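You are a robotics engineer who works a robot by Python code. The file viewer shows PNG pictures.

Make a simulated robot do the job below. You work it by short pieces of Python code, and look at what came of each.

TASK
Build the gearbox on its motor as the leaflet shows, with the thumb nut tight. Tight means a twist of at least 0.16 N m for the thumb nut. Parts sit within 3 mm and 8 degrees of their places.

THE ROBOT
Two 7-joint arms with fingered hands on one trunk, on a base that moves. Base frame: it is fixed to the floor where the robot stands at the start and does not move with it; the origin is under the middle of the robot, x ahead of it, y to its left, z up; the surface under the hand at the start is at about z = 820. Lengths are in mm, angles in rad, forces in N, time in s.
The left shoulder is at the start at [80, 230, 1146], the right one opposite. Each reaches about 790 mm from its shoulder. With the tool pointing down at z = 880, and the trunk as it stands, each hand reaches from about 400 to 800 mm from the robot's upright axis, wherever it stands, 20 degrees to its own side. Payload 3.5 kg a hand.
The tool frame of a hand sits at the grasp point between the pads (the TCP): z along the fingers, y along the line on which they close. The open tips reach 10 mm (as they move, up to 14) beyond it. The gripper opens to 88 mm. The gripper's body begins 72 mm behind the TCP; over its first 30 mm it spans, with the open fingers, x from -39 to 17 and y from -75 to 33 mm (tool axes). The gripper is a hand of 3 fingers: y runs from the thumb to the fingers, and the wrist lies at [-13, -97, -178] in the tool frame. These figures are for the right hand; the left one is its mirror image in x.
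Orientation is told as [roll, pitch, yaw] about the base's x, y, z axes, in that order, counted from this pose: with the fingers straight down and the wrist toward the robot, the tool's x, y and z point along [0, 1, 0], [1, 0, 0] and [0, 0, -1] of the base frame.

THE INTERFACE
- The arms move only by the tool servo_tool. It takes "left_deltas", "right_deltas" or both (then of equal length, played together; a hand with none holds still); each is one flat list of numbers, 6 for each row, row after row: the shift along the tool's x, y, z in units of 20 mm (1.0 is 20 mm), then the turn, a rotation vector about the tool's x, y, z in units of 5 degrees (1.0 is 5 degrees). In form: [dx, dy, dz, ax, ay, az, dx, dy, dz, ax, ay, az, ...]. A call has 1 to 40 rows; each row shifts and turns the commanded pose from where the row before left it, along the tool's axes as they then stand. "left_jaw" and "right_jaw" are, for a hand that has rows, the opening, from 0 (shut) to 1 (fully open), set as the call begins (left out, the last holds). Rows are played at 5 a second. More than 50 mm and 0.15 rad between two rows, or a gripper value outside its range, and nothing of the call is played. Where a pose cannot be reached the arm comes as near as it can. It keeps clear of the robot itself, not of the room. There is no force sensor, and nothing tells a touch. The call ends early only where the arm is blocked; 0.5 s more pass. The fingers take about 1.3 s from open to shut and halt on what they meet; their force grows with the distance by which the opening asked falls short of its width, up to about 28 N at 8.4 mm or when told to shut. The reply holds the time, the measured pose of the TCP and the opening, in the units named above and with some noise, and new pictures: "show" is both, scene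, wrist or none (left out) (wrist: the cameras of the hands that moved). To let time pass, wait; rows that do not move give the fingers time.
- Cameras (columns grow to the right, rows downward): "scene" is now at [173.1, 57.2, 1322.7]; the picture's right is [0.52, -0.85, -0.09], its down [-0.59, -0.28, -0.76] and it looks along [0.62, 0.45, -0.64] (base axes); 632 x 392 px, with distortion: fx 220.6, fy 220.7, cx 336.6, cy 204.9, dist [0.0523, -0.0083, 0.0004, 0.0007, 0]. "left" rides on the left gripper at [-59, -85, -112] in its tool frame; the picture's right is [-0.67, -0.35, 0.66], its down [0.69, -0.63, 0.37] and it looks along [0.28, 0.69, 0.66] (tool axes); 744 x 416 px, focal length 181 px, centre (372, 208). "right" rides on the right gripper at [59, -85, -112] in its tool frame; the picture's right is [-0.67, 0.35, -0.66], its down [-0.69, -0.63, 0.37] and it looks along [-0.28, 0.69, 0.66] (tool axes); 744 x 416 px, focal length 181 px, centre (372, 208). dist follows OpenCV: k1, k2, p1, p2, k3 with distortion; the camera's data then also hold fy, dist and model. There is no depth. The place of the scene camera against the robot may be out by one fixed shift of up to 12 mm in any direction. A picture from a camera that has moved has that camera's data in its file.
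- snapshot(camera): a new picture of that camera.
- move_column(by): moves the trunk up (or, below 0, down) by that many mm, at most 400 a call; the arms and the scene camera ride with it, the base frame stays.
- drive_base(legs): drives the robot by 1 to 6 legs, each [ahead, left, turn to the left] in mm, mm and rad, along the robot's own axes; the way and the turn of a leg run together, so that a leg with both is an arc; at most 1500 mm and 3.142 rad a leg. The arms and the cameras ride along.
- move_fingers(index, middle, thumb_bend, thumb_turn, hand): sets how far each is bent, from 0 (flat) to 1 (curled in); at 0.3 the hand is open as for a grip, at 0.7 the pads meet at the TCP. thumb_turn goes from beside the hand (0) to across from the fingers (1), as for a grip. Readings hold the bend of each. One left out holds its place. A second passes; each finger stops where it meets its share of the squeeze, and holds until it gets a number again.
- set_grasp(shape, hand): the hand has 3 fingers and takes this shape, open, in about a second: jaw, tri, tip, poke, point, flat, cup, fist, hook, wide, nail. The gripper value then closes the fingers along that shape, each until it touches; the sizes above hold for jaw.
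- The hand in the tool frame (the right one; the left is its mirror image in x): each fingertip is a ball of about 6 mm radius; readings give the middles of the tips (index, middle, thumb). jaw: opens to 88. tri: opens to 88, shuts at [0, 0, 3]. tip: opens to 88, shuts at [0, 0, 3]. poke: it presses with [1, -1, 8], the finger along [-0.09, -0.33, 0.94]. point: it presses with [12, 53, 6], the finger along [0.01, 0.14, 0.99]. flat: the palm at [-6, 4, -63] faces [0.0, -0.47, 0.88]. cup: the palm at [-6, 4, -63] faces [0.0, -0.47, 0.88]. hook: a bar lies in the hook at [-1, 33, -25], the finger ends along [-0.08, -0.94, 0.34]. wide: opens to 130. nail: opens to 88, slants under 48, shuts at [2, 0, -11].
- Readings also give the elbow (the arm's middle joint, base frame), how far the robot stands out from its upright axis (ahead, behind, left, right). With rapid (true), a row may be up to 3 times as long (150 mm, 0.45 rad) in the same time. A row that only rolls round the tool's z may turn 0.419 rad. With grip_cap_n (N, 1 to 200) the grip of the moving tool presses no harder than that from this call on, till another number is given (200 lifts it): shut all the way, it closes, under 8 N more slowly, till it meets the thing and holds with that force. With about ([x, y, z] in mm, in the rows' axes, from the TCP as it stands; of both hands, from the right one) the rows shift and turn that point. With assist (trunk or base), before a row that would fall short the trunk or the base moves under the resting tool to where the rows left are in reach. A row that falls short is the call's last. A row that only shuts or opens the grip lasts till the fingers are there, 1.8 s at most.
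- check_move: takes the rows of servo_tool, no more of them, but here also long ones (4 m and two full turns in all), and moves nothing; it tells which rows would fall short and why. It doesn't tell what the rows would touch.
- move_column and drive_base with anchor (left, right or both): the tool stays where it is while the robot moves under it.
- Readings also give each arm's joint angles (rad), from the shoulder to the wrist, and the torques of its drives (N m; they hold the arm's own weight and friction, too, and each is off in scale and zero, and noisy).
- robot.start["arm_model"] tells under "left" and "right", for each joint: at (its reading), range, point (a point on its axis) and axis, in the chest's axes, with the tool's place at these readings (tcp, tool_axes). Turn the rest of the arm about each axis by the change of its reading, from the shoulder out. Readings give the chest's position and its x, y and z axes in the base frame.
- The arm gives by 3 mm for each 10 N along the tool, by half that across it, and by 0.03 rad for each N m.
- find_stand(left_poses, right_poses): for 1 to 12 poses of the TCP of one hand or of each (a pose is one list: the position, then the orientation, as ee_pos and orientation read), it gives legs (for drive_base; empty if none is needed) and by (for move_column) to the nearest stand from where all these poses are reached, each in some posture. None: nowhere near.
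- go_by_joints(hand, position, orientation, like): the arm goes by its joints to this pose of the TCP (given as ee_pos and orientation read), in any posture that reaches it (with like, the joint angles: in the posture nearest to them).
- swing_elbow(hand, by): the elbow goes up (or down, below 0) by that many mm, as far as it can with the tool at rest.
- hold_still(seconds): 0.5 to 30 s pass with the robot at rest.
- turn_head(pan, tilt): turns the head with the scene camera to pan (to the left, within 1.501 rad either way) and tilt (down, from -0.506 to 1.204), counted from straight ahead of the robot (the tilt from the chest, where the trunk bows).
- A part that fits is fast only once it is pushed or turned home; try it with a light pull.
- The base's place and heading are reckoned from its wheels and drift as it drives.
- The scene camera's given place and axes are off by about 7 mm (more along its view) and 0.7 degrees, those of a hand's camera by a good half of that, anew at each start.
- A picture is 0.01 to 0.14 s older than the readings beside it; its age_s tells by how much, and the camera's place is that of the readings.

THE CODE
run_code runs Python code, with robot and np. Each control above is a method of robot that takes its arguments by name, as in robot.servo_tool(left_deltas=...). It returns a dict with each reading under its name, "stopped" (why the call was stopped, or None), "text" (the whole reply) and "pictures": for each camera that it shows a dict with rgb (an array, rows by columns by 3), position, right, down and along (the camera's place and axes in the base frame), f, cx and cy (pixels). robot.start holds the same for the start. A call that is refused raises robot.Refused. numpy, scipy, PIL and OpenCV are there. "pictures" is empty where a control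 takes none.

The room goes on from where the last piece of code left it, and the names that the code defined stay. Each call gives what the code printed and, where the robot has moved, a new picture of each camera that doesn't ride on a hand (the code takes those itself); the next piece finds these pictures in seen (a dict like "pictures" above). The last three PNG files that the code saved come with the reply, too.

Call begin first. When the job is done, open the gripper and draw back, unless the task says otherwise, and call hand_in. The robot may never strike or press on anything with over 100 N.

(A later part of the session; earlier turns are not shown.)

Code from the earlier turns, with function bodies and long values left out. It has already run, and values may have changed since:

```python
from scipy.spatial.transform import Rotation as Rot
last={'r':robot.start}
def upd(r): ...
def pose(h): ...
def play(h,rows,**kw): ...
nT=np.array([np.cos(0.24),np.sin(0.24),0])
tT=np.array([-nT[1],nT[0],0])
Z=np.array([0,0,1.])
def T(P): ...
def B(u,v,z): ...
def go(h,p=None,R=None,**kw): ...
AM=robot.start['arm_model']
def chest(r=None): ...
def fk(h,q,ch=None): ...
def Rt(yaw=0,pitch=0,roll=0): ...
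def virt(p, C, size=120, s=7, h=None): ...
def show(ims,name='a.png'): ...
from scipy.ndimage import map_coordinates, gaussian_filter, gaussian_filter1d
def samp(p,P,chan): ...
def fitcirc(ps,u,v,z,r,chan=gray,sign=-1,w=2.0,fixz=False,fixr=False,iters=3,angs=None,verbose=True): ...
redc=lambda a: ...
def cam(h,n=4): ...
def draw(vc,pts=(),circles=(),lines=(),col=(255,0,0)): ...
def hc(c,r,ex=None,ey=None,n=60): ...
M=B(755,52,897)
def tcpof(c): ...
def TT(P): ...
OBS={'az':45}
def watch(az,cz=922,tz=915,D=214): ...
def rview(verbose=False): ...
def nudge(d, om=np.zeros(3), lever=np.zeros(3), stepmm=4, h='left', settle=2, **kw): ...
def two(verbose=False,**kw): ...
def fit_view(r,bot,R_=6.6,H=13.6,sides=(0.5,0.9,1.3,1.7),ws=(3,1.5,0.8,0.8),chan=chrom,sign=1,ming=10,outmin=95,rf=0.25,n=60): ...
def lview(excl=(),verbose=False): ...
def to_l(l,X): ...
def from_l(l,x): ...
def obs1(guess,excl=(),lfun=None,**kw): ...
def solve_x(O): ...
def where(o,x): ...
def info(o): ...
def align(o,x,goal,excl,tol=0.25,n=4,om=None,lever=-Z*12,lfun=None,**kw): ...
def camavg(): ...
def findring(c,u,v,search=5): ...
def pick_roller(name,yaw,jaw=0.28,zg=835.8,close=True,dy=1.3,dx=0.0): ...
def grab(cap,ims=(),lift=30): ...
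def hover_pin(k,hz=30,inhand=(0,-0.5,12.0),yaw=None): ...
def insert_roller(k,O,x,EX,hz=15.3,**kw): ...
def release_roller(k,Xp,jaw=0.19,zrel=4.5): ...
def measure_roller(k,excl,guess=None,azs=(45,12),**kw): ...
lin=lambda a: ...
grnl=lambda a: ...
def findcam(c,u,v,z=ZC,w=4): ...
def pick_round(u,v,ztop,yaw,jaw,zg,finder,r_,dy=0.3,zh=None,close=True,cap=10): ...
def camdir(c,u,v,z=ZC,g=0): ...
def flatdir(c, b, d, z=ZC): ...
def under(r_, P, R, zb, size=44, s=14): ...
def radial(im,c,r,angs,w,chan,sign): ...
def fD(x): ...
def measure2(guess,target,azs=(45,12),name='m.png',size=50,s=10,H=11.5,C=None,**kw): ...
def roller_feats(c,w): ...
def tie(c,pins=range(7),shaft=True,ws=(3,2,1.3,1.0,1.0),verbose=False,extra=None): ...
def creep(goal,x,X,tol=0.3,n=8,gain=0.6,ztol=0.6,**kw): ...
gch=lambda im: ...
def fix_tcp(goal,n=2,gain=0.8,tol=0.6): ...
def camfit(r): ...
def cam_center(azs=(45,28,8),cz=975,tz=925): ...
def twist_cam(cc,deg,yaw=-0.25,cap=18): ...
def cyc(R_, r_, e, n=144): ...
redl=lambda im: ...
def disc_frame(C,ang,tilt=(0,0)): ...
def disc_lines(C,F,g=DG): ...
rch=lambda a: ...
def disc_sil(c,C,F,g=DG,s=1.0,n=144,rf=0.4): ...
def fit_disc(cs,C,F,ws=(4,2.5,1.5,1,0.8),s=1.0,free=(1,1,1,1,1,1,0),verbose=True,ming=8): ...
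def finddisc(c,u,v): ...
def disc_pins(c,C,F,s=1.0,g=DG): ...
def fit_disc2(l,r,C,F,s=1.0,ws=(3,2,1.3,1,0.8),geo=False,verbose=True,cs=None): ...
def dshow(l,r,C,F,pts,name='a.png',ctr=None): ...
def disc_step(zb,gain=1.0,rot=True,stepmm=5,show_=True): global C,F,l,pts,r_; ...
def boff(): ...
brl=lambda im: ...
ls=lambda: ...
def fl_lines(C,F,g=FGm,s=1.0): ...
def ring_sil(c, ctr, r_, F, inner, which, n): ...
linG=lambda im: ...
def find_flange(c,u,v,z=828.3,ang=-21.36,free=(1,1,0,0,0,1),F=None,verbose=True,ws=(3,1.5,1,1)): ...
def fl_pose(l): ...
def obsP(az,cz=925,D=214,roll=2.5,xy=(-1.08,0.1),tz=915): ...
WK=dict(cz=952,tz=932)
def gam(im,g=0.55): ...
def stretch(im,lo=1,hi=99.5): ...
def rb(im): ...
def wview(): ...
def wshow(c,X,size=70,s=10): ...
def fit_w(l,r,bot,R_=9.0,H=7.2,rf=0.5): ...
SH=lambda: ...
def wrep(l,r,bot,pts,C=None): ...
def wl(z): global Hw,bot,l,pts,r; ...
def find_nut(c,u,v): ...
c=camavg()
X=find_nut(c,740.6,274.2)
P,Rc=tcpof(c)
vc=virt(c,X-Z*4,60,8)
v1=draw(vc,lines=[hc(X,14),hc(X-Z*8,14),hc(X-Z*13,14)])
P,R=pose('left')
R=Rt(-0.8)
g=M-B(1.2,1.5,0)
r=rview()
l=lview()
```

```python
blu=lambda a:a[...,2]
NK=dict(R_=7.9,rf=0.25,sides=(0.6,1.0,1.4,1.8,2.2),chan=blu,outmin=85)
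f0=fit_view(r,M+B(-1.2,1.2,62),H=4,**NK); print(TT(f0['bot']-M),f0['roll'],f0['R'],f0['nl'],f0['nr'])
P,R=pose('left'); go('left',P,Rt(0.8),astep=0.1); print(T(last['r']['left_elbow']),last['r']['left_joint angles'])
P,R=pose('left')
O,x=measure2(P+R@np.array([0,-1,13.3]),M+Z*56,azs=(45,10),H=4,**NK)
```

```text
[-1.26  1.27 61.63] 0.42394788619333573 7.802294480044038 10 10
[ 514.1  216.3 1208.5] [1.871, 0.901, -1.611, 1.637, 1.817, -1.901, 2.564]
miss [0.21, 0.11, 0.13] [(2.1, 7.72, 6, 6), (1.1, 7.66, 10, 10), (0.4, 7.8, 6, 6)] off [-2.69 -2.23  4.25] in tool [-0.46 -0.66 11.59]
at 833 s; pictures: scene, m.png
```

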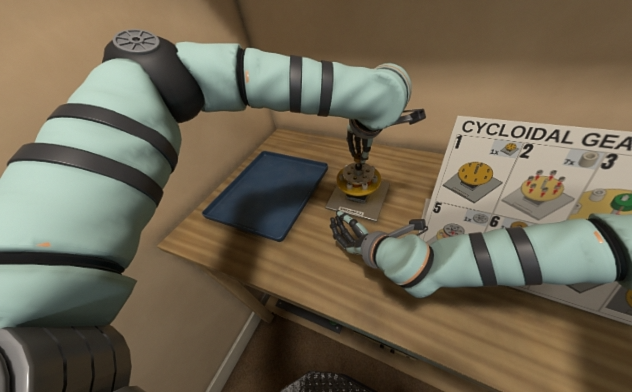

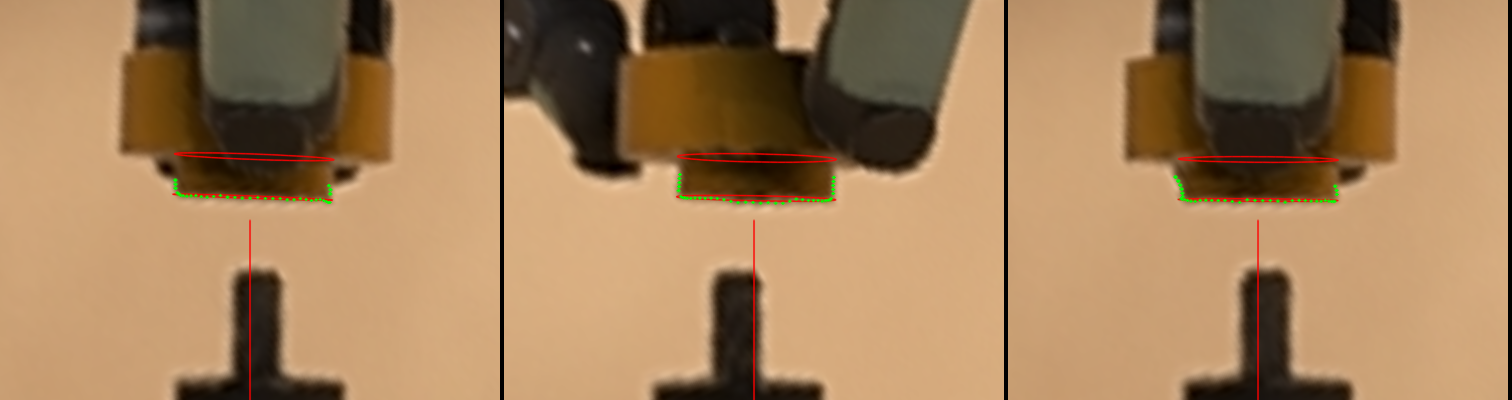

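```python
watch(28,**WK)
CM={'yaw':0.8}
def stroke_rows(y0,y1,cfun=None,dz=0,da=0.1):
    n=max(1,int(np.ceil(abs(y1-y0)/da-1e-6))); ys=np.linspace(y0,y1,n+1); rows=[]
    cfun=cfun or (lambda y:np.zeros(3))
    for a,b in zip(ys[:-1],ys[1:]):
        d=Rt(a).T@(cfun(b)-cfun(a)+Z*dz/n); rows.append(list(d/20)+[0,0,-np.degrees(b-a)/5])
    return rows
def turn_to(y1,cfun=None,dz=0,da=0.1,settle=2,**kw):
    r_=play('left',stroke_rows(CM['yaw'],y1,cfun,dz,da)+[[0]*6]*settle,**kw); CM['yaw']=y1; return r_
o=obs1(M+B(-2.7,-2.2,60),(),H=4,**NK); X,dd=where(o,x); print(TT(X-M),dd)
CAL=[(0.8,X-M)]
for y in [0.5,0.2,-0.1,-0.4,-0.7,-1.0,-0.4,0.2,0.8]:
    turn_to(y); l=lview(); o=dict(l=l,r=rview()); o['f']=fit_view(o['r'],from_l(l,x),H=4,**NK); X,dd=where(o,x); CAL.append((y,X-M))
    print(y,TT(X-M),round(dd,2),info(o),'tcp',T(pose('left')[0]),np.round(last['r']['left_orientation'],3),'elb',T(last['r']['left_elbow']),last['r']['left_joint torques'][4:])
```

```text
[-1.81 -2.9  60.28] 0.015525167854803545
0.5 [-2.03 -2.64 59.81] 0.53 (0.2, 7.85, 6, 6) tcp [753.9  47.9 967.9] [-0.   -0.    0.74] elb [ 499.4  248.1 1192. ] [-0.38, -0.18, 0.09]
0.2 [-1.55 -2.28 60.16] 0.66 (0.0, 7.76, 10, 8) tcp [753.8  47.5 968.2] [-0.01 -0.01  0.44] elb [ 488.5  273.1 1184.2] [-0.35, -0.05, 0.1]
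-0.1 [-0.7  -1.39 59.5 ] 0.54 (0.1, 7.7, 10, 10) tcp [754.2  49.2 968. ] [ 0.   -0.    0.14] elb [ 478.7  293.5 1173.2] [-0.34, 0.07, 0.1]
-0.4 [-1.32 -1.97 60.18] 0.25 (0.2, 7.71, 10, 6) tcp [754.3  47.7 968.2] [-0.01 -0.01 -0.16] elb [ 467.4  307.3 1160.6] [-0.2, 0.28, 0.1]
-0.7 [-1.52 -2.75 60.39] 0.45 (1.9, 7.68, 10, 10) tcp [754.1  46.4 968.5] [ 0.   -0.01 -0.46] elb [ 466.3  307.6 1147.4] [-0.1, 0.41, 0.09]
-1.0 [-1.39 -2.54 59.88] 0.73 (1.5, 7.67, 10, 10) tcp [754.3  46.7 968. ] [ 0.   -0.   -0.76] elb [ 472.6  299.4 1138. ] [0.07, 0.45, 0.1]
-0.4 [-2.06 -1.56 60.37] 0.27 (1.5, 7.68, 10, 8) tcp [752.3  47.2 968.7] [ 0.   -0.01 -0.16] elb [ 465.3  303.4 1163.4] [-0.13, 0.25, 0.02]
0.2 [-2.26 -1.6  59.54] 0.21 (0.9, 7.73, 10, 10) tcp [753.5  47.6 968.9] [ 0.   -0.    0.44] elb [ 487.3  271.8 1185.6] [-0.38, 0.01, 0.01]
0.8 [-0.47 -1.34 59.71] 0.68 (0.8, 7.79, 8, 10) tcp [754.8  47.5 968.4] [-0.    0.    1.04] elb [ 515.1  218.  1208.9] [-0.48, -0.2, 0.02]
at 846 s; pictures: scene
```

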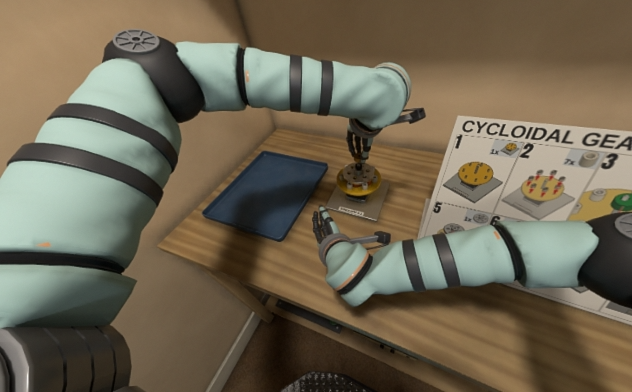

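```python
goal=M+Z*55.3
nudge(goal-X+B(0.3,0.3,0.8)-B(0,0,0),stepmm=2,settle=3)
o=obs1(goal,(),H=4,**NK); X,dd=where(o,x); print(TT(X-goal))
O,x=measure2(X,goal,azs=(45,10),H=4,**NK)
X,_=where(O[-1],x)
```

```text
[-1.2  -0.8   0.38]
miss [0.72, 0.41, 0.59] [(1.2, 7.74, 8, 8), (-1.2, 7.68, 11, 10), (-1.2, 7.76, 8, 8)] off [-2.46 -2.15  0.12] in tool [ 0.1  -2.06 12.32]
at 854 s; pictures: scene, m.png
```

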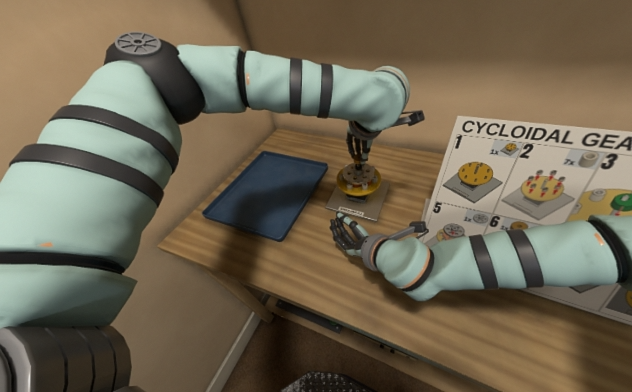

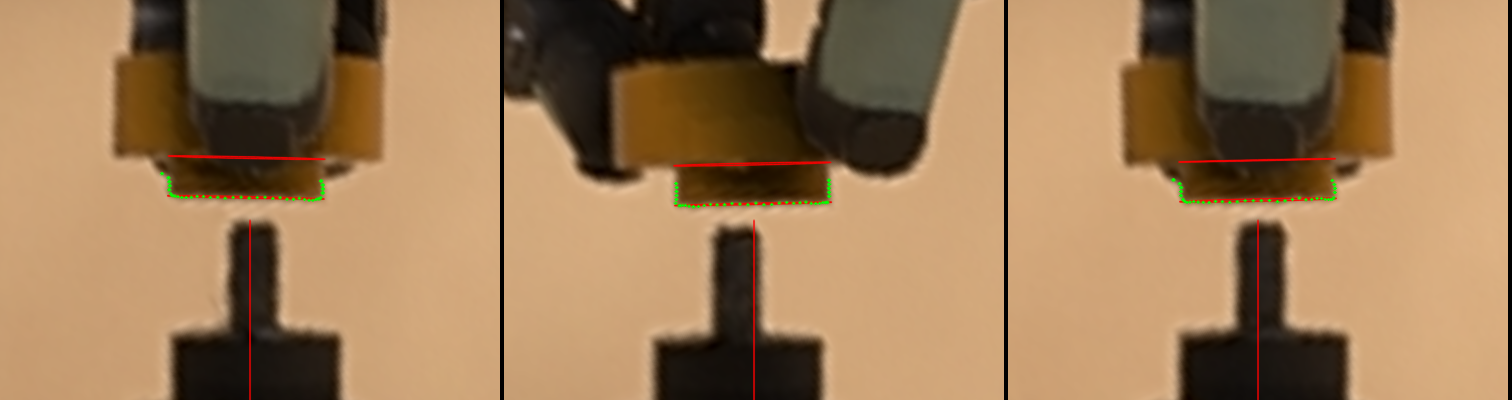

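```python
def nut_in_tool(c,g=(0,-1.5),zt=-1.7):
    # top face of the nut in the tool frame, from the left picture alone
    P,Rc=tcpof(c); X=P+Rc@np.array([g[0],g[1],zt]); u,v,z=T(X)
    d=X-c['position']; a0=np.arctan2(d@tT,d@nT)
    xx=fitcirc([c],u,v,z,14.0,chan=redc,sign=-1,fixz=True,fixr=True,w=2.5,angs=a0+np.radians(np.linspace(-110,50,40)),verbose=False)
    X=B(*xx[:3]); return Rc.T@(X-P),X
for o in O: print(nut_in_tool(o['l'])[0])
for k in range(4):
    upd(robot.hold_still(seconds=2)); c=cam('left',4); print(nut_in_tool(c)[0],last['r']['left_fingertips'],last['r']['left_gripper_width'])
t_,Xt=nut_in_tool(c)
show([draw(virt(cc,tcpof(cc)[0],50,10),lines=[hc(nut_in_tool(cc)[1],14),hc(nut_in_tool(cc)[1],3.3)]) for cc in (O[0]['l'],O[2]['l'],c)])
```

```text
[-0.51 -3.13 -1.71]
[-1.12 -2.98 -1.73]
[-1.1  -2.99 -1.65]
[-0.88 -3.03 -1.7 ] [[-7.0, 15.1, 3.5], [7.9, 16.5, 3.8], [-0.2, -17.7, 2.6]] 19.4
[-1.37 -3.35 -1.7 ] [[-7.0, 15.1, 3.5], [7.9, 16.5, 3.8], [-0.2, -17.7, 2.6]] 19.4
[-1.36 -3.34 -1.69] [[-7.0, 15.1, 3.5], [7.9, 16.5, 3.8], [-0.2, -17.7, 2.6]] 19.4
[-0.93 -2.8  -1.69] [[-7.0, 15.1, 3.5], [7.8, 15.2, 3.0], [-0.6, -17.5, 1.6]] 21.0
at 862 s; pictures: scene, a.png
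```

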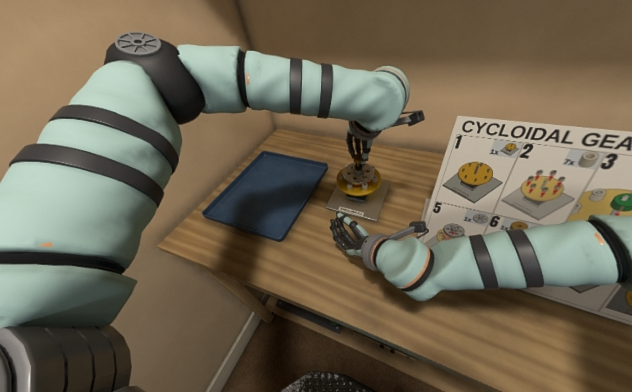

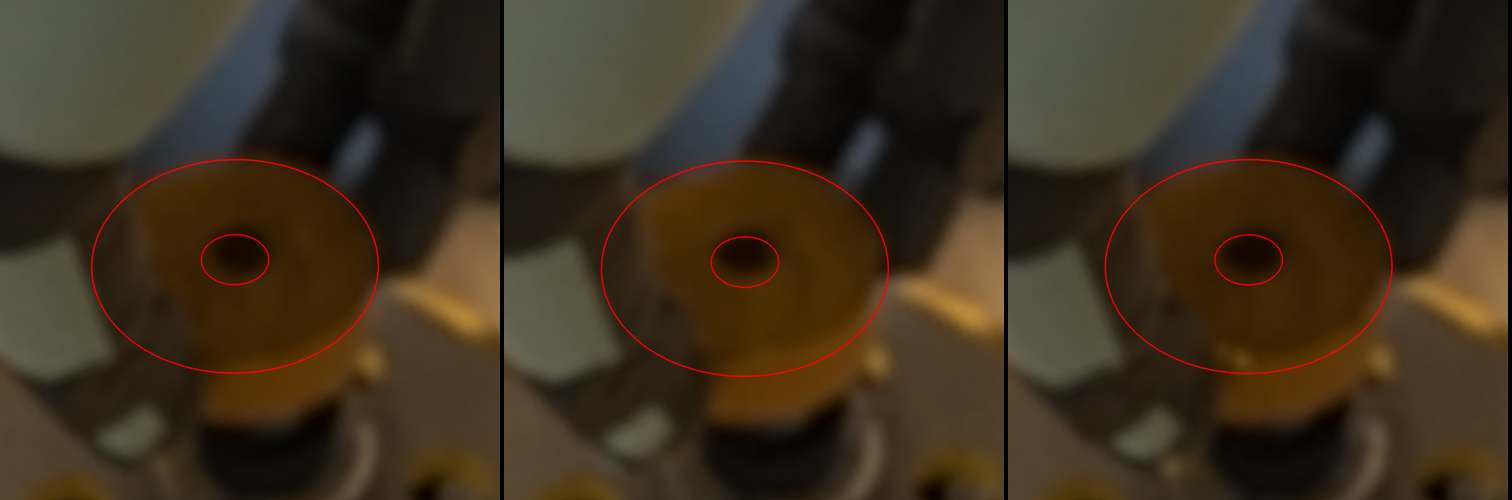

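```python
def width_at(r,z,half,C=None,hs=(-0.5,0,0.5)):
    # lateral centre and half width of the silhouette (blue channel) at height z over the plate
    C=(M if C is None else C).copy(); C[2]=M[2]+z; d=C-r['position']; lat=np.cross(d,Z); lat/=np.linalg.norm(lat)
    t=np.arange(-half-5,half+5,0.05); P=C+lat*t[None,:,None]+Z*np.array(hs)[:,None,None]
    v=samp(r,P,blu)[0].mean(0); g=gaussian_filter1d(v,5,order=1)
    a=t[np.argmin(np.where(t<0,g,0))]; b=t[np.argmax(np.where(t>0,g,0))]
    return (a+b)/2,(b-a)/2,lat
def nut_lat(zb):
    r=rview(); s,sw,lat=width_at(r,49,2.6,hs=np.arange(-2,2.1,0.5)); f=fit_view(r,M+Z*zb,H=4,**NK)
    return dict(r=r,f=f,lat=lat,e=(f['bot']-M)@lat-s,z=(f['bot']-M)[2],roll=f['roll'])
def nut2(zb):
    azs=(45,10) if OBS['az']>28 else (10,45); Q=[]
    for a in azs:
        if OBS['az']!=a: watch(a,**WK)
        Q.append(nut_lat(zb))
    e=np.linalg.solve([q['lat'][:2] for q in Q],[q['e'] for q in Q]); e=np.r_[e,0]
    print('off',TT(e),'lat',[round(q['e'],2) for q in Q],'z',[round(q['z'],1) for q in Q],'roll',[round(q['roll'],1) for q in Q])
    show([virt(q['r'],M+Z*56,44,14) for q in Q],'m.png'); return e,Q
nudge(B(2.5,2.0,0)-B(0,0,0),stepmm=2,settle=3)
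e,Q=nut2(55.4)
```

```text
off [-1.26  0.49  0.  ] lat [np.float64(-1.24), np.float64(-0.7)] z [np.float64(56.0), np.float64(55.5)] roll [0.9, 0.0]
at 866 s; pictures: scene, m.png
```

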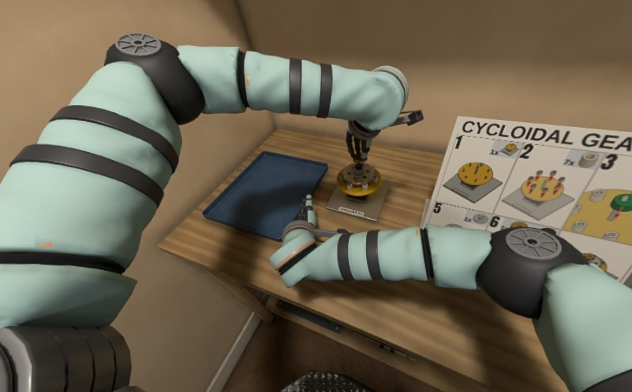

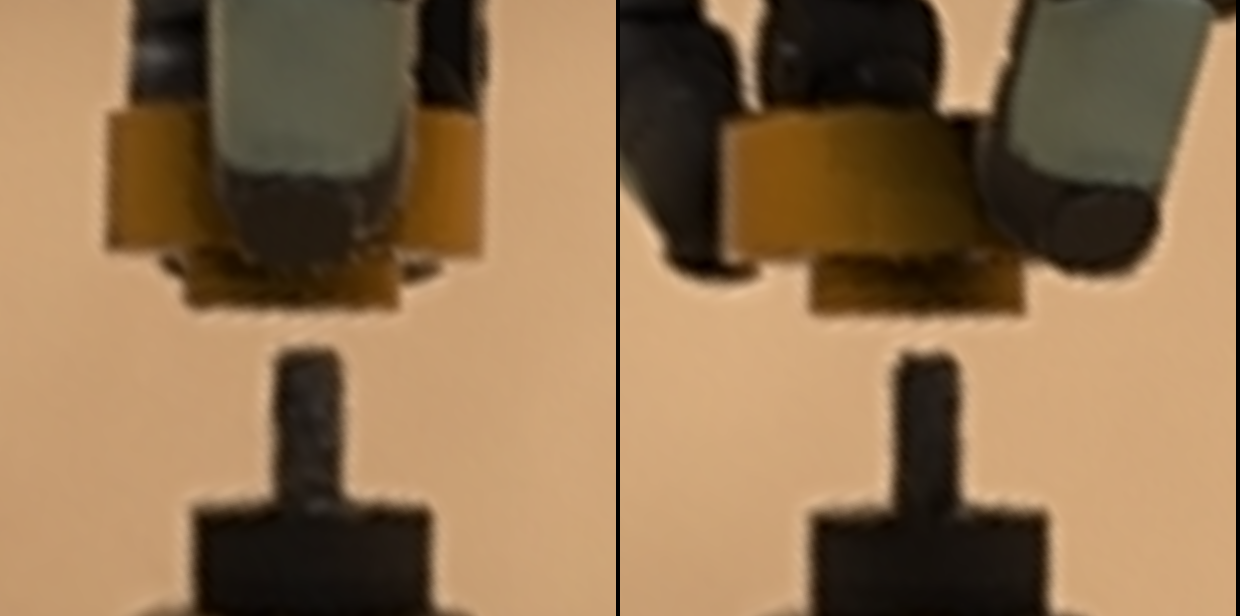

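```python
nudge(-e*0.7-Z*1.2,stepmm=2,settle=3)
e,Q=nut2(54.4); print(last['r']['left_joint torques'])
```

```text
off [-0.13 -0.69  0.  ] lat [np.float64(0.66), np.float64(0.4)] z [np.float64(54.1), np.float64(54.7)] roll [-1.9, -0.5]
[13.72, 3.68, 5.78, -1.64, -0.39, -0.26, 0.06]
at 869 s; pictures: scene, m.png
```

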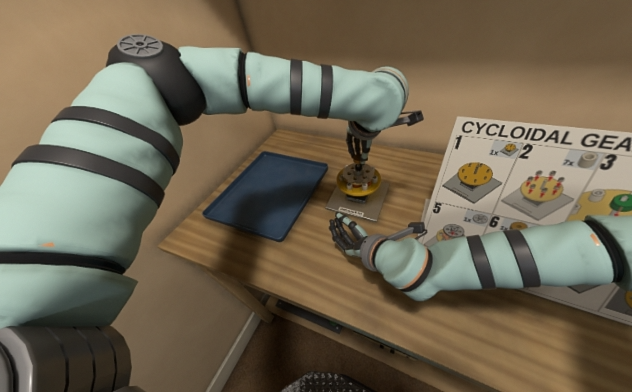

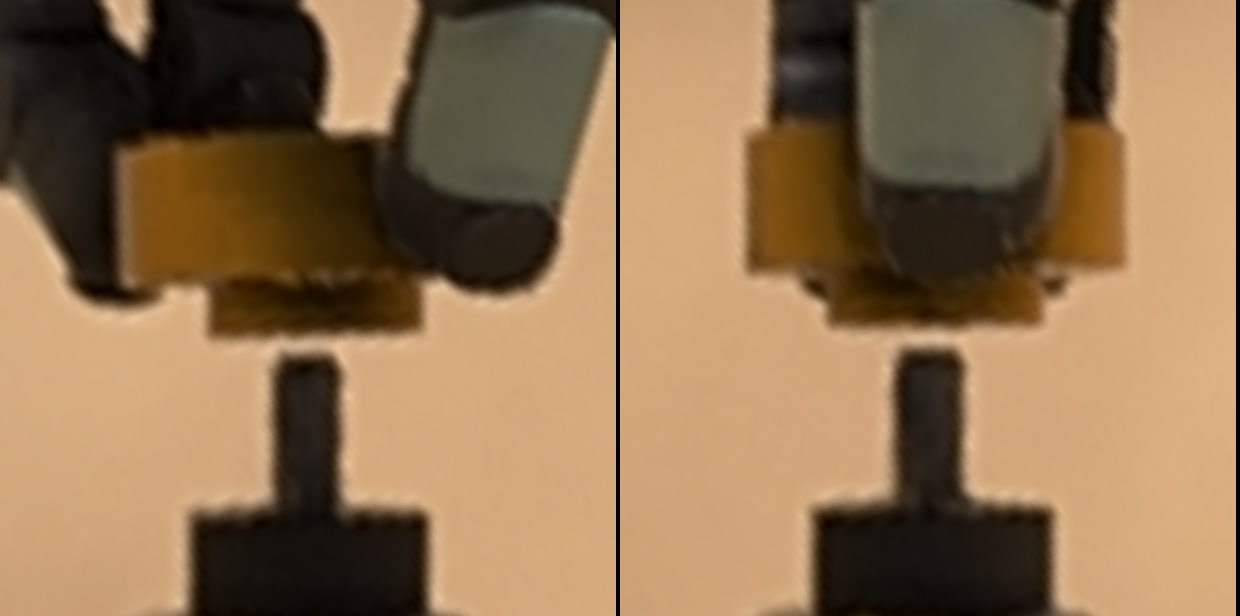

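```python
def nl(zb):
    q=nut_lat(zb); print('z %.2f lat %.2f roll %.1f'%(q['z'],q['e'],q['roll']),'tcp',T(pose('left')[0]),last['r']['left_joint torques'],last['r']['left_gripper_width']); return q
ims=[]; zb=54.5
for k in range(3):
    nudge(-Z*1.4+(tT*0.3 if k==0 else 0),stepmm=1.5,settle=3); q=nl(zb-1.0); zb=q['z']; ims.append(virt(q['r'],M+Z*54,40,12))
    if abs(q['roll'])>4: break
show(ims)
```

```text
z 53.71 lat 0.49 roll 0.1 tcp [757.   50.2 962.9] [14.02, 4.23, 5.77, -1.57, -0.42, -0.23, 0.06] 19.2
z 52.62 lat -0.05 roll 2.1 tcp [757.   51.3 961.9] [14.08, 3.93, 5.84, -1.59, -0.4, -0.23, 0.04] 21.2
z 50.98 lat -0.41 roll 2.3 tcp [757.9  51.2 960.1] [14.09, 4.22, 5.85, -1.53, -0.39, -0.2, 0.05] 21.2
at 872 s; pictures: scene, a.png
```

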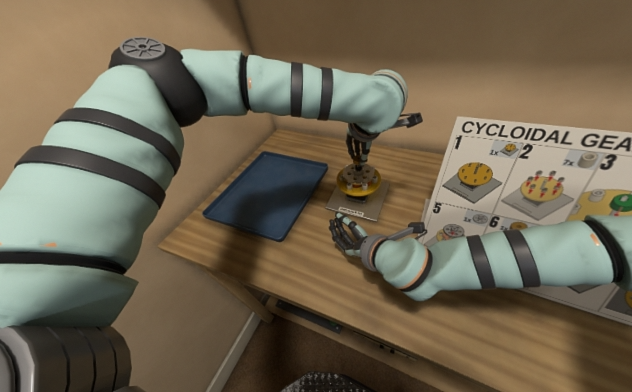

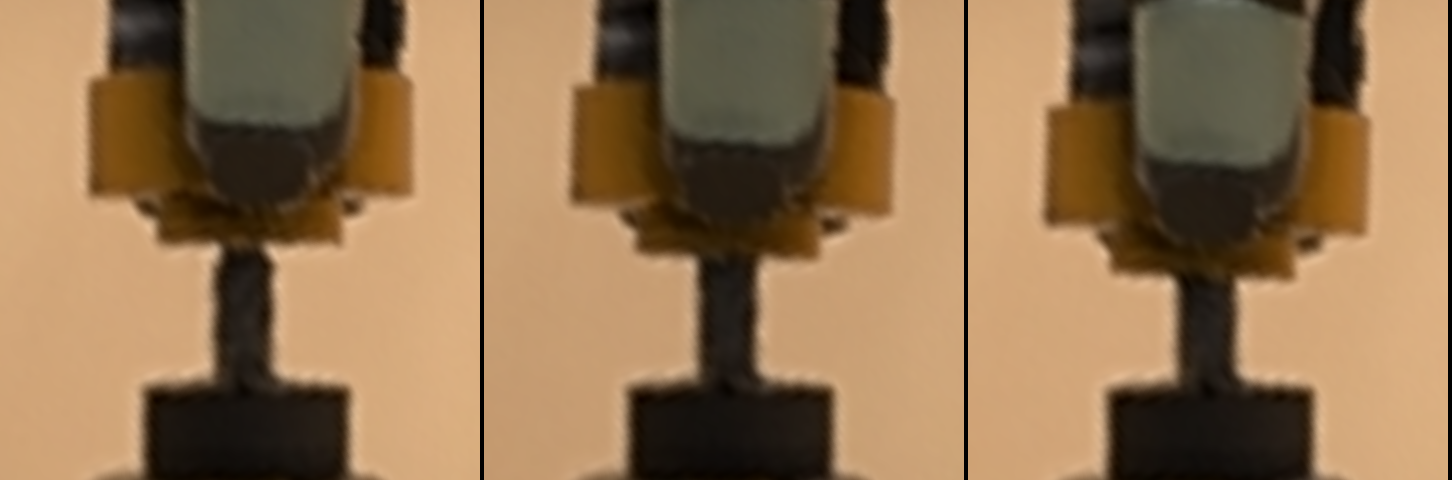

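```python
ims=[]; t0=last['r']['left_joint torques'][0]
for k in range(4):
    nudge(-Z*1.2,stepmm=1.5,settle=3); q=nl(zb-0.8); zb=q['z']; ims.append(virt(q['r'],M+Z*52,40,9))
    if abs(q['roll'])>4.5 or last['r']['left_joint torques'][0]<t0-1.0: break
show(ims)
```

```text
z 50.10 lat -0.21 roll 1.8 tcp [758.4  51.7 959. ] [13.95, 4.17, 5.77, -1.51, -0.43, -0.25, 0.04] 21.2
z 49.17 lat -0.52 roll 2.0 tcp [757.5  52.8 958.5] [13.92, 4.08, 5.82, -1.53, -0.41, -0.24, 0.05] 21.2
z 47.75 lat 0.02 roll 1.0 tcp [757.3  52.5 956.5] [13.9, 4.49, 5.63, -1.44, -0.39, -0.28, 0.05] 21.3
z 46.71 lat 0.39 roll 0.8 tcp [758.7  50.7 956.2] [14.35, 4.02, 6.02, -1.72, -0.59, -0.15, 0.1] 21.3
at 875 s; pictures: scene, a.png
```

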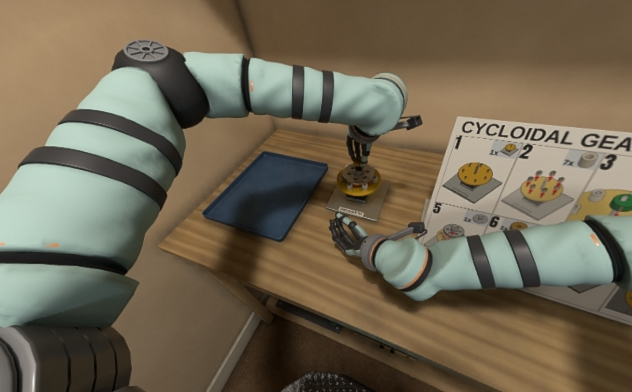

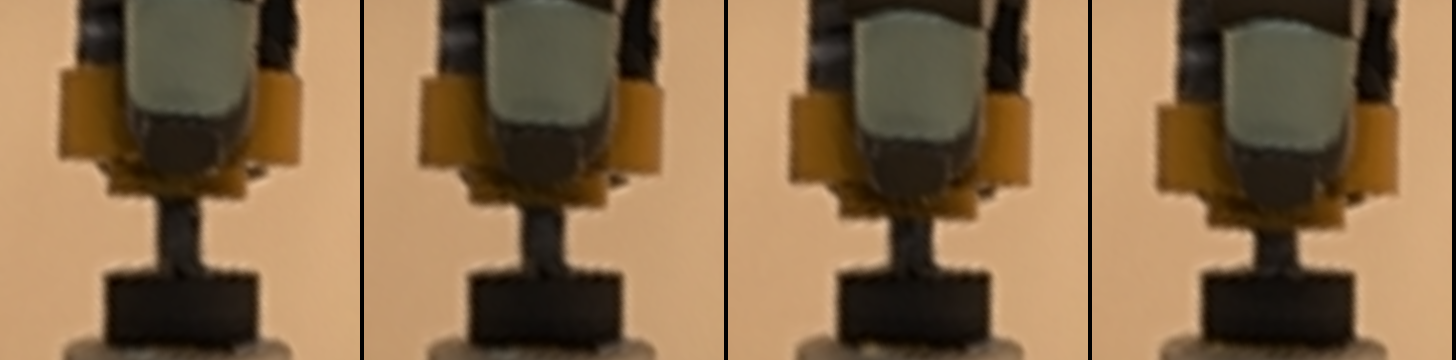

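```python
ims=[]; t0=14.0
for k in range(4):
    nudge(-Z*1.0,stepmm=1.5,settle=3); q=nl(zb-0.6); zb=q['z']; ims.append(virt(q['r'],M+Z*50,40,9))
    if abs(q['roll'])>4.5 or last['r']['left_joint torques'][0]<t0-1.0: break
show(ims)
```

```text
z 46.48 lat -0.15 roll 0.3 tcp [758.9  50.6 955.7] [13.88, 3.48, 6.16, -1.53, -0.58, 0.09, 0.12] 21.9
z 46.51 lat -0.07 roll 0.6 tcp [758.   50.5 953.8] [12.69, 3.39, 5.17, -1.63, -0.37, 0.07, 0.05] 21.7
at 877 s; pictures: scene, a.png
```

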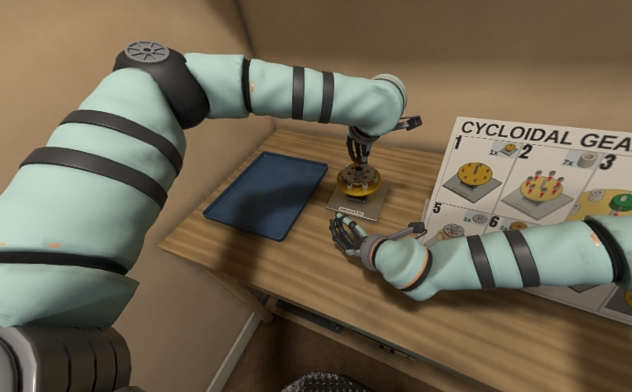

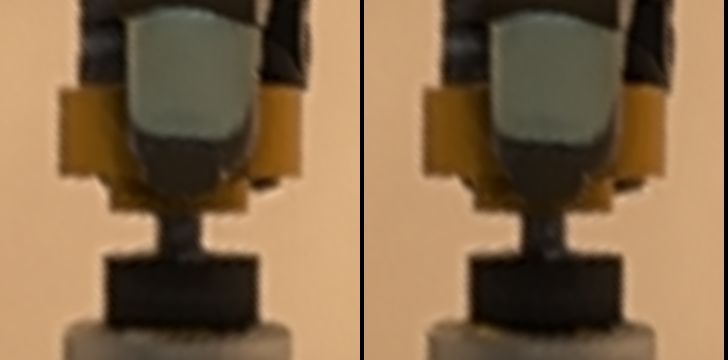

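```python
ims=[]
for y in [0.5,0.2,-0.1,-0.4,-0.7,-1.0]:
    turn_to(y,dz=-0.08); print(y,end=' '); q=nl(zb); zb=q['z']
    if y in (0.2,-0.4,-1.0): ims.append(virt(q['r'],M+Z*50,50,10))
    if abs(q['roll'])>5 or last['r']['left_joint torques'][6]>0.3: break
show(ims)
```

```text
0.5 z 46.58 lat -2.95 roll 0.9 tcp [757.8  50.2 953.4] [11.15, 3.57, 5.0, -0.76, -0.12, 0.21, 0.04] 21.7
0.2 z 46.69 lat 0.62 roll 0.5 tcp [757.4  50.2 953.5] [11.04, 4.25, 5.2, -0.93, -0.31, 0.07, 0.02] 21.4
-0.1 z 46.54 lat -0.06 roll 0.6 tcp [756.2  50.8 953.7] [10.46, 5.09, 5.01, -0.84, -0.3, -0.12, -0.05] 21.4
-0.4 z 46.52 lat 0.29 roll 0.4 tcp [756.   50.3 953.2] [11.43, 5.23, 5.07, -0.89, -0.23, -0.08, 0.02] 22.6
-0.7 z 46.82 lat 0.23 roll 0.4 tcp [755.7  49.6 953.6] [11.36, 5.39, 5.25, -1.9, -0.64, 0.06, -0.07] 21.9
-1.0 z 46.52 lat 0.39 roll 0.9 tcp [755.4  49.6 953.3] [11.88, 6.04, 5.09, -1.63, -0.73, 0.16, -0.11] 21.8
at 884 s; pictures: scene, a.png
```

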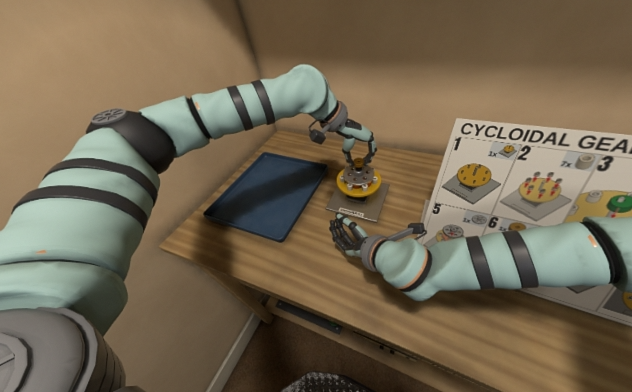

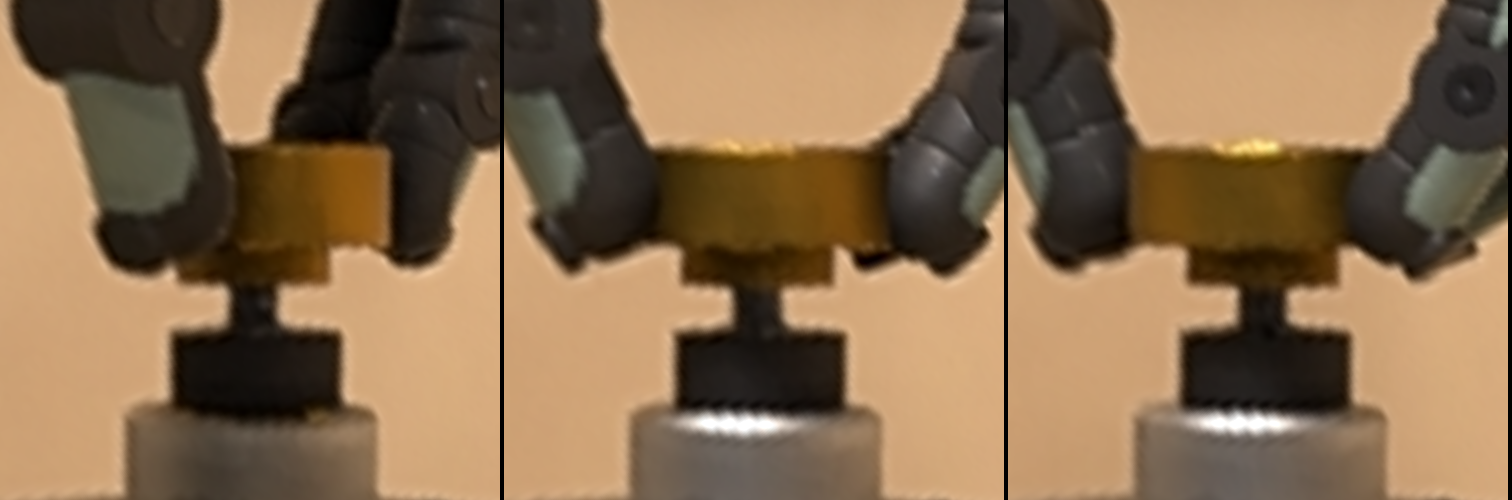

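```python
play('left',[[0]*6]*2,left_jaw=0.47); nudge(Z*1.8,settle=2)
def nut_z(r=None):
    # heights of the collar's underside, the head's top and the spacer's top, straight from the side picture
    r=r or rview(); d=M-r['position']; d[2]=0; d/=np.linalg.norm(d); lat=np.cross(d,Z); out=[]
    zs=np.arange(38,66,0.05)
    def prof(offs,R_):
        offs=np.array(offs); P=M+lat*offs[:,None,None]-d*np.sqrt(R_**2-offs**2)[:,None,None]*0+Z*zs[None,:,None]
        return gaussian_filter1d(samp(r,P,blu)[0].mean(0),5,order=1)
    g=prof([-6.5,-6,-5.5,-5,5,5.5,6,6.5],7.9)
    zc=zs[np.argmin(np.where(zs<50,g,0))]; zsx=zs[np.argmax(np.where(zs<45,g,0))]
    g=prof(np.arange(-6,6.1,1),13.7); zt=zs[np.argmax(np.where(zs>52,g,0))]
    return round(zc,2),round(zt,2),round(zsx,2)
r=rview(); print(nut_z(r)); ims=[virt(r,M+Z*50,50,10)]
for y in (-1.0,0.0,0.9):
    turn_to(y,da=0.14); c=lview(); P,Rc=tcpof(c); print(y,'axis in tool',Rc.T@(M+Z*60.5-P),'nut',nut_in_tool(c,(0,0),(P-M)[2]-60.5)[0],T(pose('left')[0]),T(last['r']['left_elbow']))
    ims.append(virt(c,M+Z*58,60,8))
show(ims)
```

```text
(np.float64(46.3), np.float64(59.75), np.float64(42.0))
-1.0 axis in tool [-3.23 -1.07 -3.61] nut [ 4.08 -0.83 -3.66] [758.1  51.2 954.2] [ 471.5  300.3 1138.5]
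0.0 axis in tool [-2.18 -4.02 -2.09] nut [ 1.17  0.21 -2.11] [757.8  52.  955.3] [ 481.7  285.5 1177.3]
0.9 axis in tool [-0.35 -2.05 -3.2 ] nut [-1.13 -3.88 -3.2 ] [758.2  51.9 954.4] [ 516.6  206.2 1204.1]
at 891 s; pictures: scene, a.png
```

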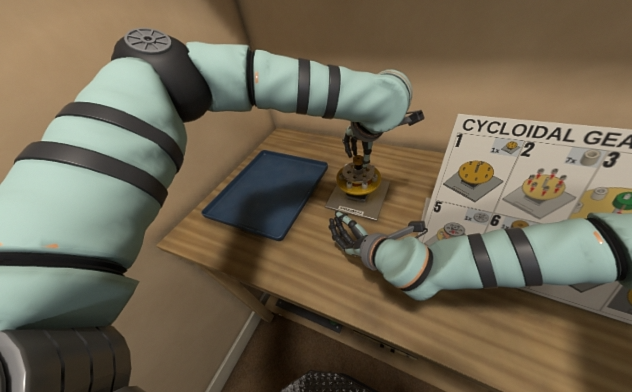

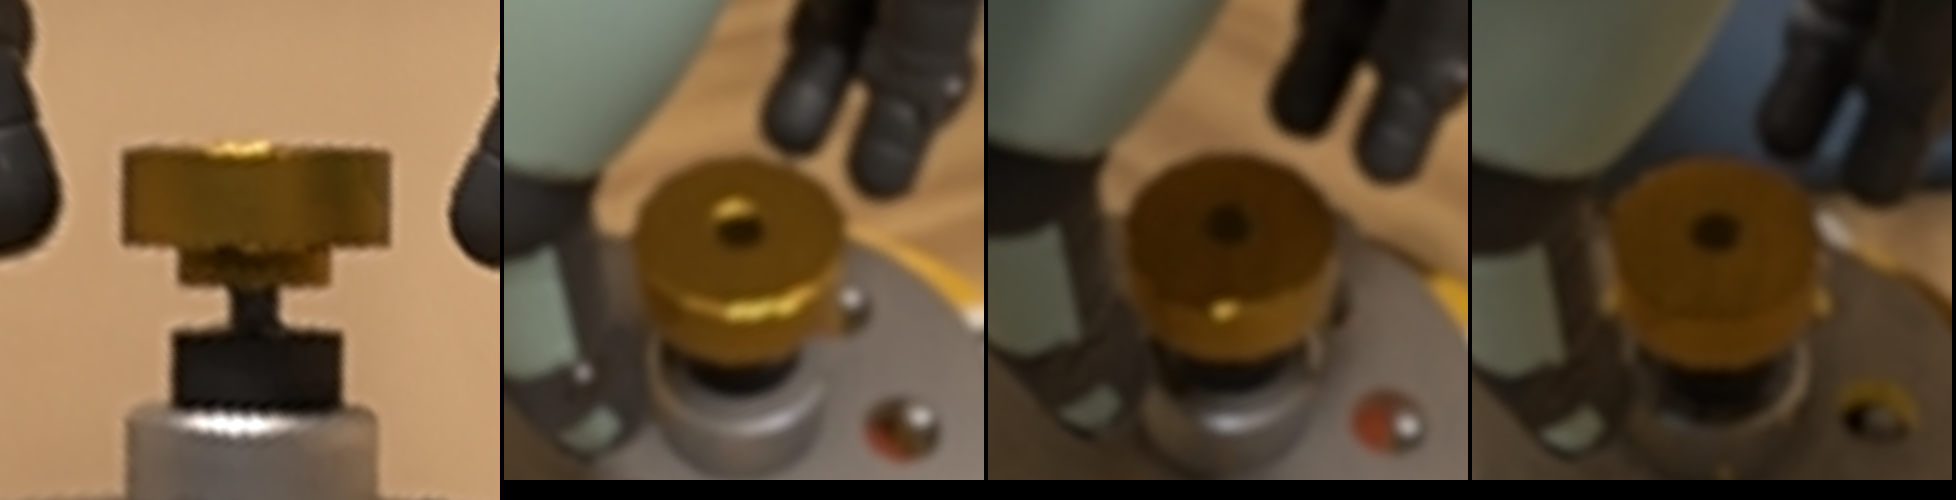

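```python
nudge(B(-2.6,-1.5,1.8)-B(0,0,0),settle=2)
LOG=[]
def tq(): return np.array(last['r']['left_joint torques'])
def cycle(y0=0.9,y1=-1.1,cap=10,push=1.2,feed=0.3,steps=4,stop=0.22):
    if abs(CM['yaw']-y0)>1e-6: turn_to(y0,da=0.2)
    play('left',[[0]*6],left_jaw=0,grip_cap_n=cap); w=last['r']['left_gripper_width']
    nudge(-Z*push,settle=1); tt=[]
    for y in np.linspace(y0,y1,steps+1)[1:]:
        r_=turn_to(y,dz=-feed/steps,settle=1); tt.append(tq()); LOG.append((y,np.array(last['r']['left_joint angles']),tq(),last['r']['left_orientation']))
        if r_['stopped'] or tq()[6]>stop: print('resists at',y); break
    r=rview(); vg=virt(r,M+Z*50,50,7)
    play('left',[[0]*6]*2,left_jaw=0.47); nudge(Z*push,settle=1)
    r=rview(); print('w',w,'t7',[t[6] for t in tt],'t1',[t[0] for t in tt],'z',np.array(nut_z(r)),'tcp',T(pose('left')[0]))
    return vg
ims=[cycle() for k in range(3)]; show(ims)
```

```text
w 21.6 t7 [np.float64(0.07), np.float64(0.09), np.float64(0.13), np.float64(0.1)] t1 [np.float64(12.49), np.float64(11.4), np.float64(11.49), np.float64(11.82)] z [45.95 59.4  42.  ] tcp [755.5  50.5 955.9]
w 21.0 t7 [np.float64(0.06), np.float64(0.08), np.float64(0.09), np.float64(0.13)] t1 [np.float64(12.73), np.float64(12.02), np.float64(12.69), np.float64(13.71)] z [45.65 59.1  41.95] tcp [755.   51.1 956.5]
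w 22.1 t7 [np.float64(0.0), np.float64(-0.02), np.float64(-0.03), np.float64(-0.02)] t1 [np.float64(12.46), np.float64(11.47), np.float64(10.97), np.float64(12.98)] z [45.35 58.75 42.  ] tcp [754.   50.4 955.1]
at 928 s; pictures: scene, a.png
```

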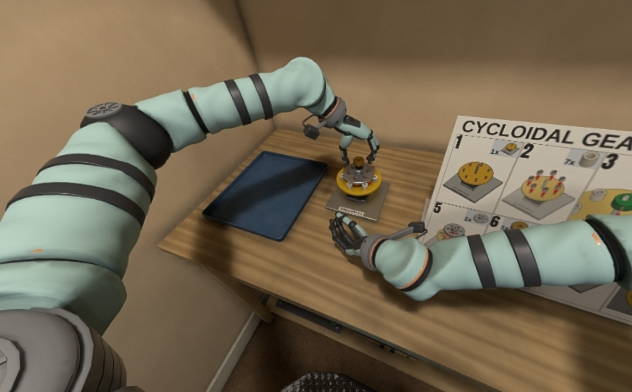

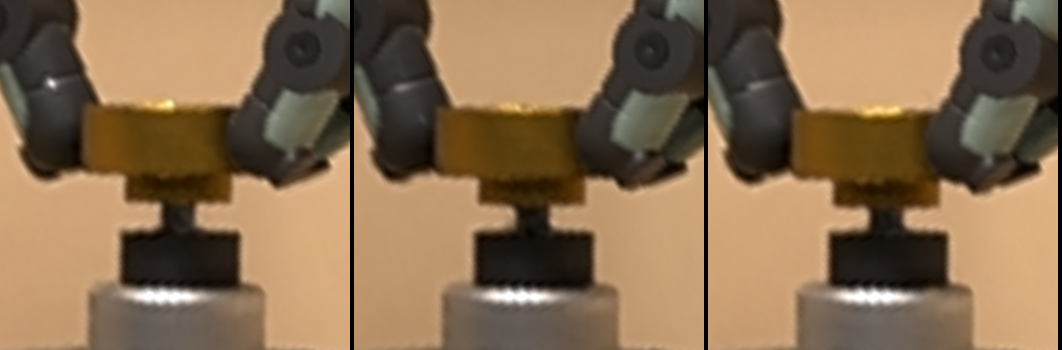

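```python
ims=[cycle(push=0.01,feed=0.32,steps=2,stop=0.28) for k in range(7)]; show(ims[::2])
```

```text
w 21.4 t7 [np.float64(0.13), np.float64(0.08)] t1 [np.float64(12.03), np.float64(12.8)] z [45.   58.55 41.95] tcp [755.2  51.2 955.5]
w 20.7 t7 [np.float64(0.13), np.float64(0.07)] t1 [np.float64(13.5), np.float64(13.36)] z [44.65 58.05 41.9 ] tcp [755.5  49.2 955.6]
w 22.0 t7 [np.float64(0.08), np.float64(0.1)] t1 [np.float64(12.89), np.float64(14.15)] z [44.25 57.8  41.9 ] tcp [755.6  50.3 956.2]
w 21.7 t7 [np.float64(0.14), np.float64(0.11)] t1 [np.float64(13.0), np.float64(13.45)] z [43.95 57.35 41.9 ] tcp [755.8  50.3 956.5]
w 22.4 t7 [np.float64(0.1), np.float64(0.05)] t1 [np.float64(12.28), np.float64(13.46)] z [43.75 57.25 42.  ] tcp [754.8  50.  956.9]
w 23.4 t7 [np.float64(0.14), np.float64(0.18)] t1 [np.float64(12.0), np.float64(12.61)] z [43.4  56.8  41.95] tcp [754.7  50.4 956.1]
w 22.4 t7 [np.float64(0.03), np.float64(0.07)] t1 [np.float64(12.58), np.float64(13.42)] z [43.2 56.5 41.9] tcp [756.8  51.5 955.2]
at 1009 s; pictures: scene, a.png
```

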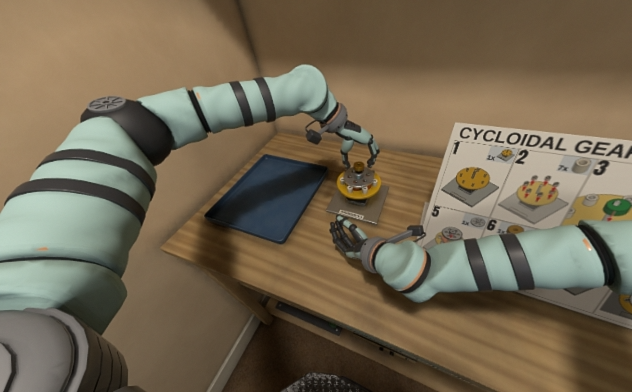

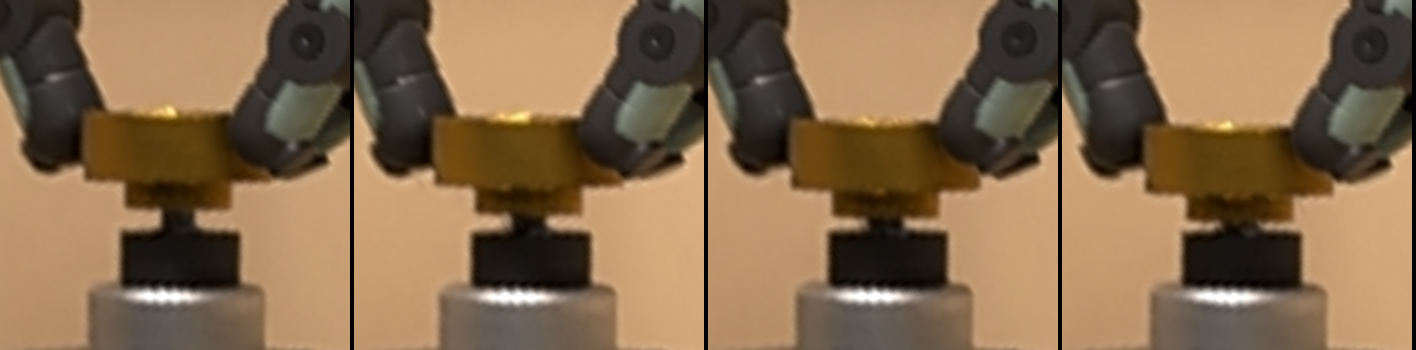

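```python
def recentre(ztop):
    Ps=[]
    for k in range(2):
        c=lview(); Ps.append(tcpof(c)[0]); upd(robot.hold_still(seconds=0.5)); Ps.append(pose('left')[0]+B(-0.3,1.7,0)-B(0,0,0))
    e=M+Z*(ztop-0.5)-np.mean(Ps,0); print('recentre',TT(e)); nudge(e,settle=2)
turn_to(0.9,da=0.2); recentre(56.5)
BASE=[]
for y in np.linspace(0.9,-1.1,11)[1:]:
    turn_to(y,settle=1); BASE.append((y,np.array(last['r']['left_joint angles']),tq(),last['r']['left_orientation'],dict(last['r'])))
    print(round(y,1),tq(),T(pose('left')[0]),last['r']['left_orientation'])
```

```text
recentre [ 0.01  0.42 -3.62]
0.7 [13.19  3.91  5.52 -1.68 -0.4  -0.12  0.06] [756.   50.6 951.8] [-0.005, -0.004, 0.935]
0.5 [13.23  4.13  5.45 -1.79 -0.32 -0.19  0.1 ] [754.9  50.6 952.8] [-0.002, 0.0, 0.739]
0.3 [12.69  3.92  6.06 -1.78 -0.41 -0.03  0.06] [755.3  52.9 952.7] [-0.002, -0.006, 0.538]
0.1 [13.01  4.07  5.8  -1.49 -0.31  0.01  0.1 ] [754.7  51.6 951.6] [0.002, -0.004, 0.344]
-0.1 [12.09  4.17  6.13 -1.49 -0.22  0.16  0.04] [755.6  53.2 952.6] [-0.004, -0.001, 0.138]
-0.3 [12.62  4.16  6.11 -1.13 -0.23  0.17  0.08] [756.   53.  952.5] [0.0, -0.005, -0.057]
-0.5 [12.53  4.59  6.41 -1.5  -0.07  0.27  0.05] [754.5  50.6 953.8] [-0.002, -0.007, -0.258]
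-0.7 [12.53  4.17  6.22 -0.93 -0.04  0.37  0.09] [754.   50.1 952.5] [-0.002, -0.006, -0.458]
-0.9 [12.89  5.45  6.1  -0.6   0.    0.39  0.1 ] [754.3  50.2 952.9] [0.002, -0.008, -0.657]
-1.1 [13.63  5.39  5.98 -0.26  0.13  0.35  0.09] [755.1  50.  952.3] [0.0, -0.009, -0.856]
at 1023 s; pictures: scene
```

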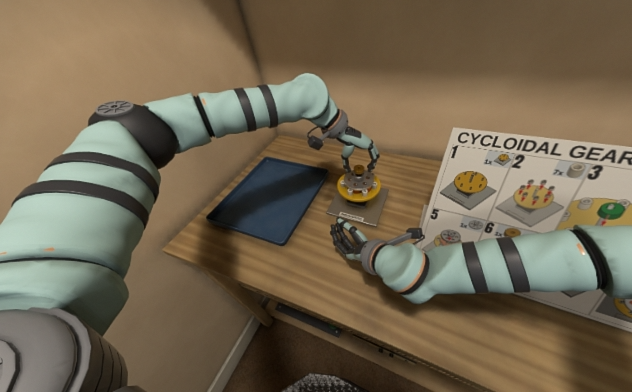

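```python
r_=last['r']; print({k:r_[k] for k in r_ if 'chest' in k or 'trunk' in k or 'robot' in k}); print(T(r_['left_elbow']),T(r_['right_elbow']),T(r_['right_ee_pos']))
def jac(q,C):
    m=AM['left']; c,Cx=chest(); Rr_=np.eye(3); ax=[]
    P,R,pts=fk('left',q)
    for i in range(7):
        a=np.array(m['axis'][i],float);a/=np.linalg.norm(a); ax.append(Cx@Rr_@a); Rr_=Rr_@Rot.from_rotvec(a*(q[i]-m['at'][i])).as_matrix()
    ax=np.array(ax); return np.c_[np.cross(ax,(P-Z*4.5-pts)/1000),ax]
SIG=np.array([0.35,0.35,0.25,0.2,0.05,0.05,0.022])
PR=np.array([5,5,5,0.04,0.04,1.0])
def wrench(q,dt):
    J=jac(q,None); A=J/SIG[:,None]; Hm=A.T@A+np.diag(1/PR**2); Ci=np.linalg.inv(Hm); return Ci@A.T@(dt/SIG),np.sqrt(Ci[5,5])
for b in BASE[::3]:
    J=jac(b[1],None); print(round(b[0],1),'dTz',J[:,5].round(2),'j7',J[6].round(3),'sd',wrench(b[1],np.zeros(7))[1].round(3))
```

```text
{'trunk travel left (down, up)': [-211.0, 243.0], 'robot x, y, heading': [187.1, -92.4, 0.239], 'chest position': [206.0, -82.7, 1136.5], 'chest axes': [[0.9593, 0.2345, -0.1572], [-0.2376, 0.9714, -0.0011], [0.1524, 0.0384, 0.9876]]}
[ 474.   290.9 1157.7] [ 539.3 -372.4 1114.1] [602.   47.4 906.4]
0.7 dTz [-0.29  0.94 -0.32 -0.88  0.38  0.04  0.79] j7 [ 0.03 -0.01  0.01 -0.37 -0.48  0.79] sd 0.036
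0.1 dTz [-0.29  0.95 -0.25 -0.93  0.31 -0.12  0.79] j7 [ 0.02 -0.03  0.01 -0.57 -0.21  0.79] sd 0.036
-0.5 dTz [-0.29  0.96 -0.19 -0.95  0.25  0.04  0.79] j7 [ 0.   -0.03  0.01 -0.59  0.15  0.79] sd 0.037
-1.1 dTz [-0.29  0.93 -0.05 -0.99  0.1   0.55  0.79] j7 [-0.02 -0.03  0.01 -0.4   0.46  0.79] sd 0.037
at 1023 s; pictures: none, as the robot has not moved
```

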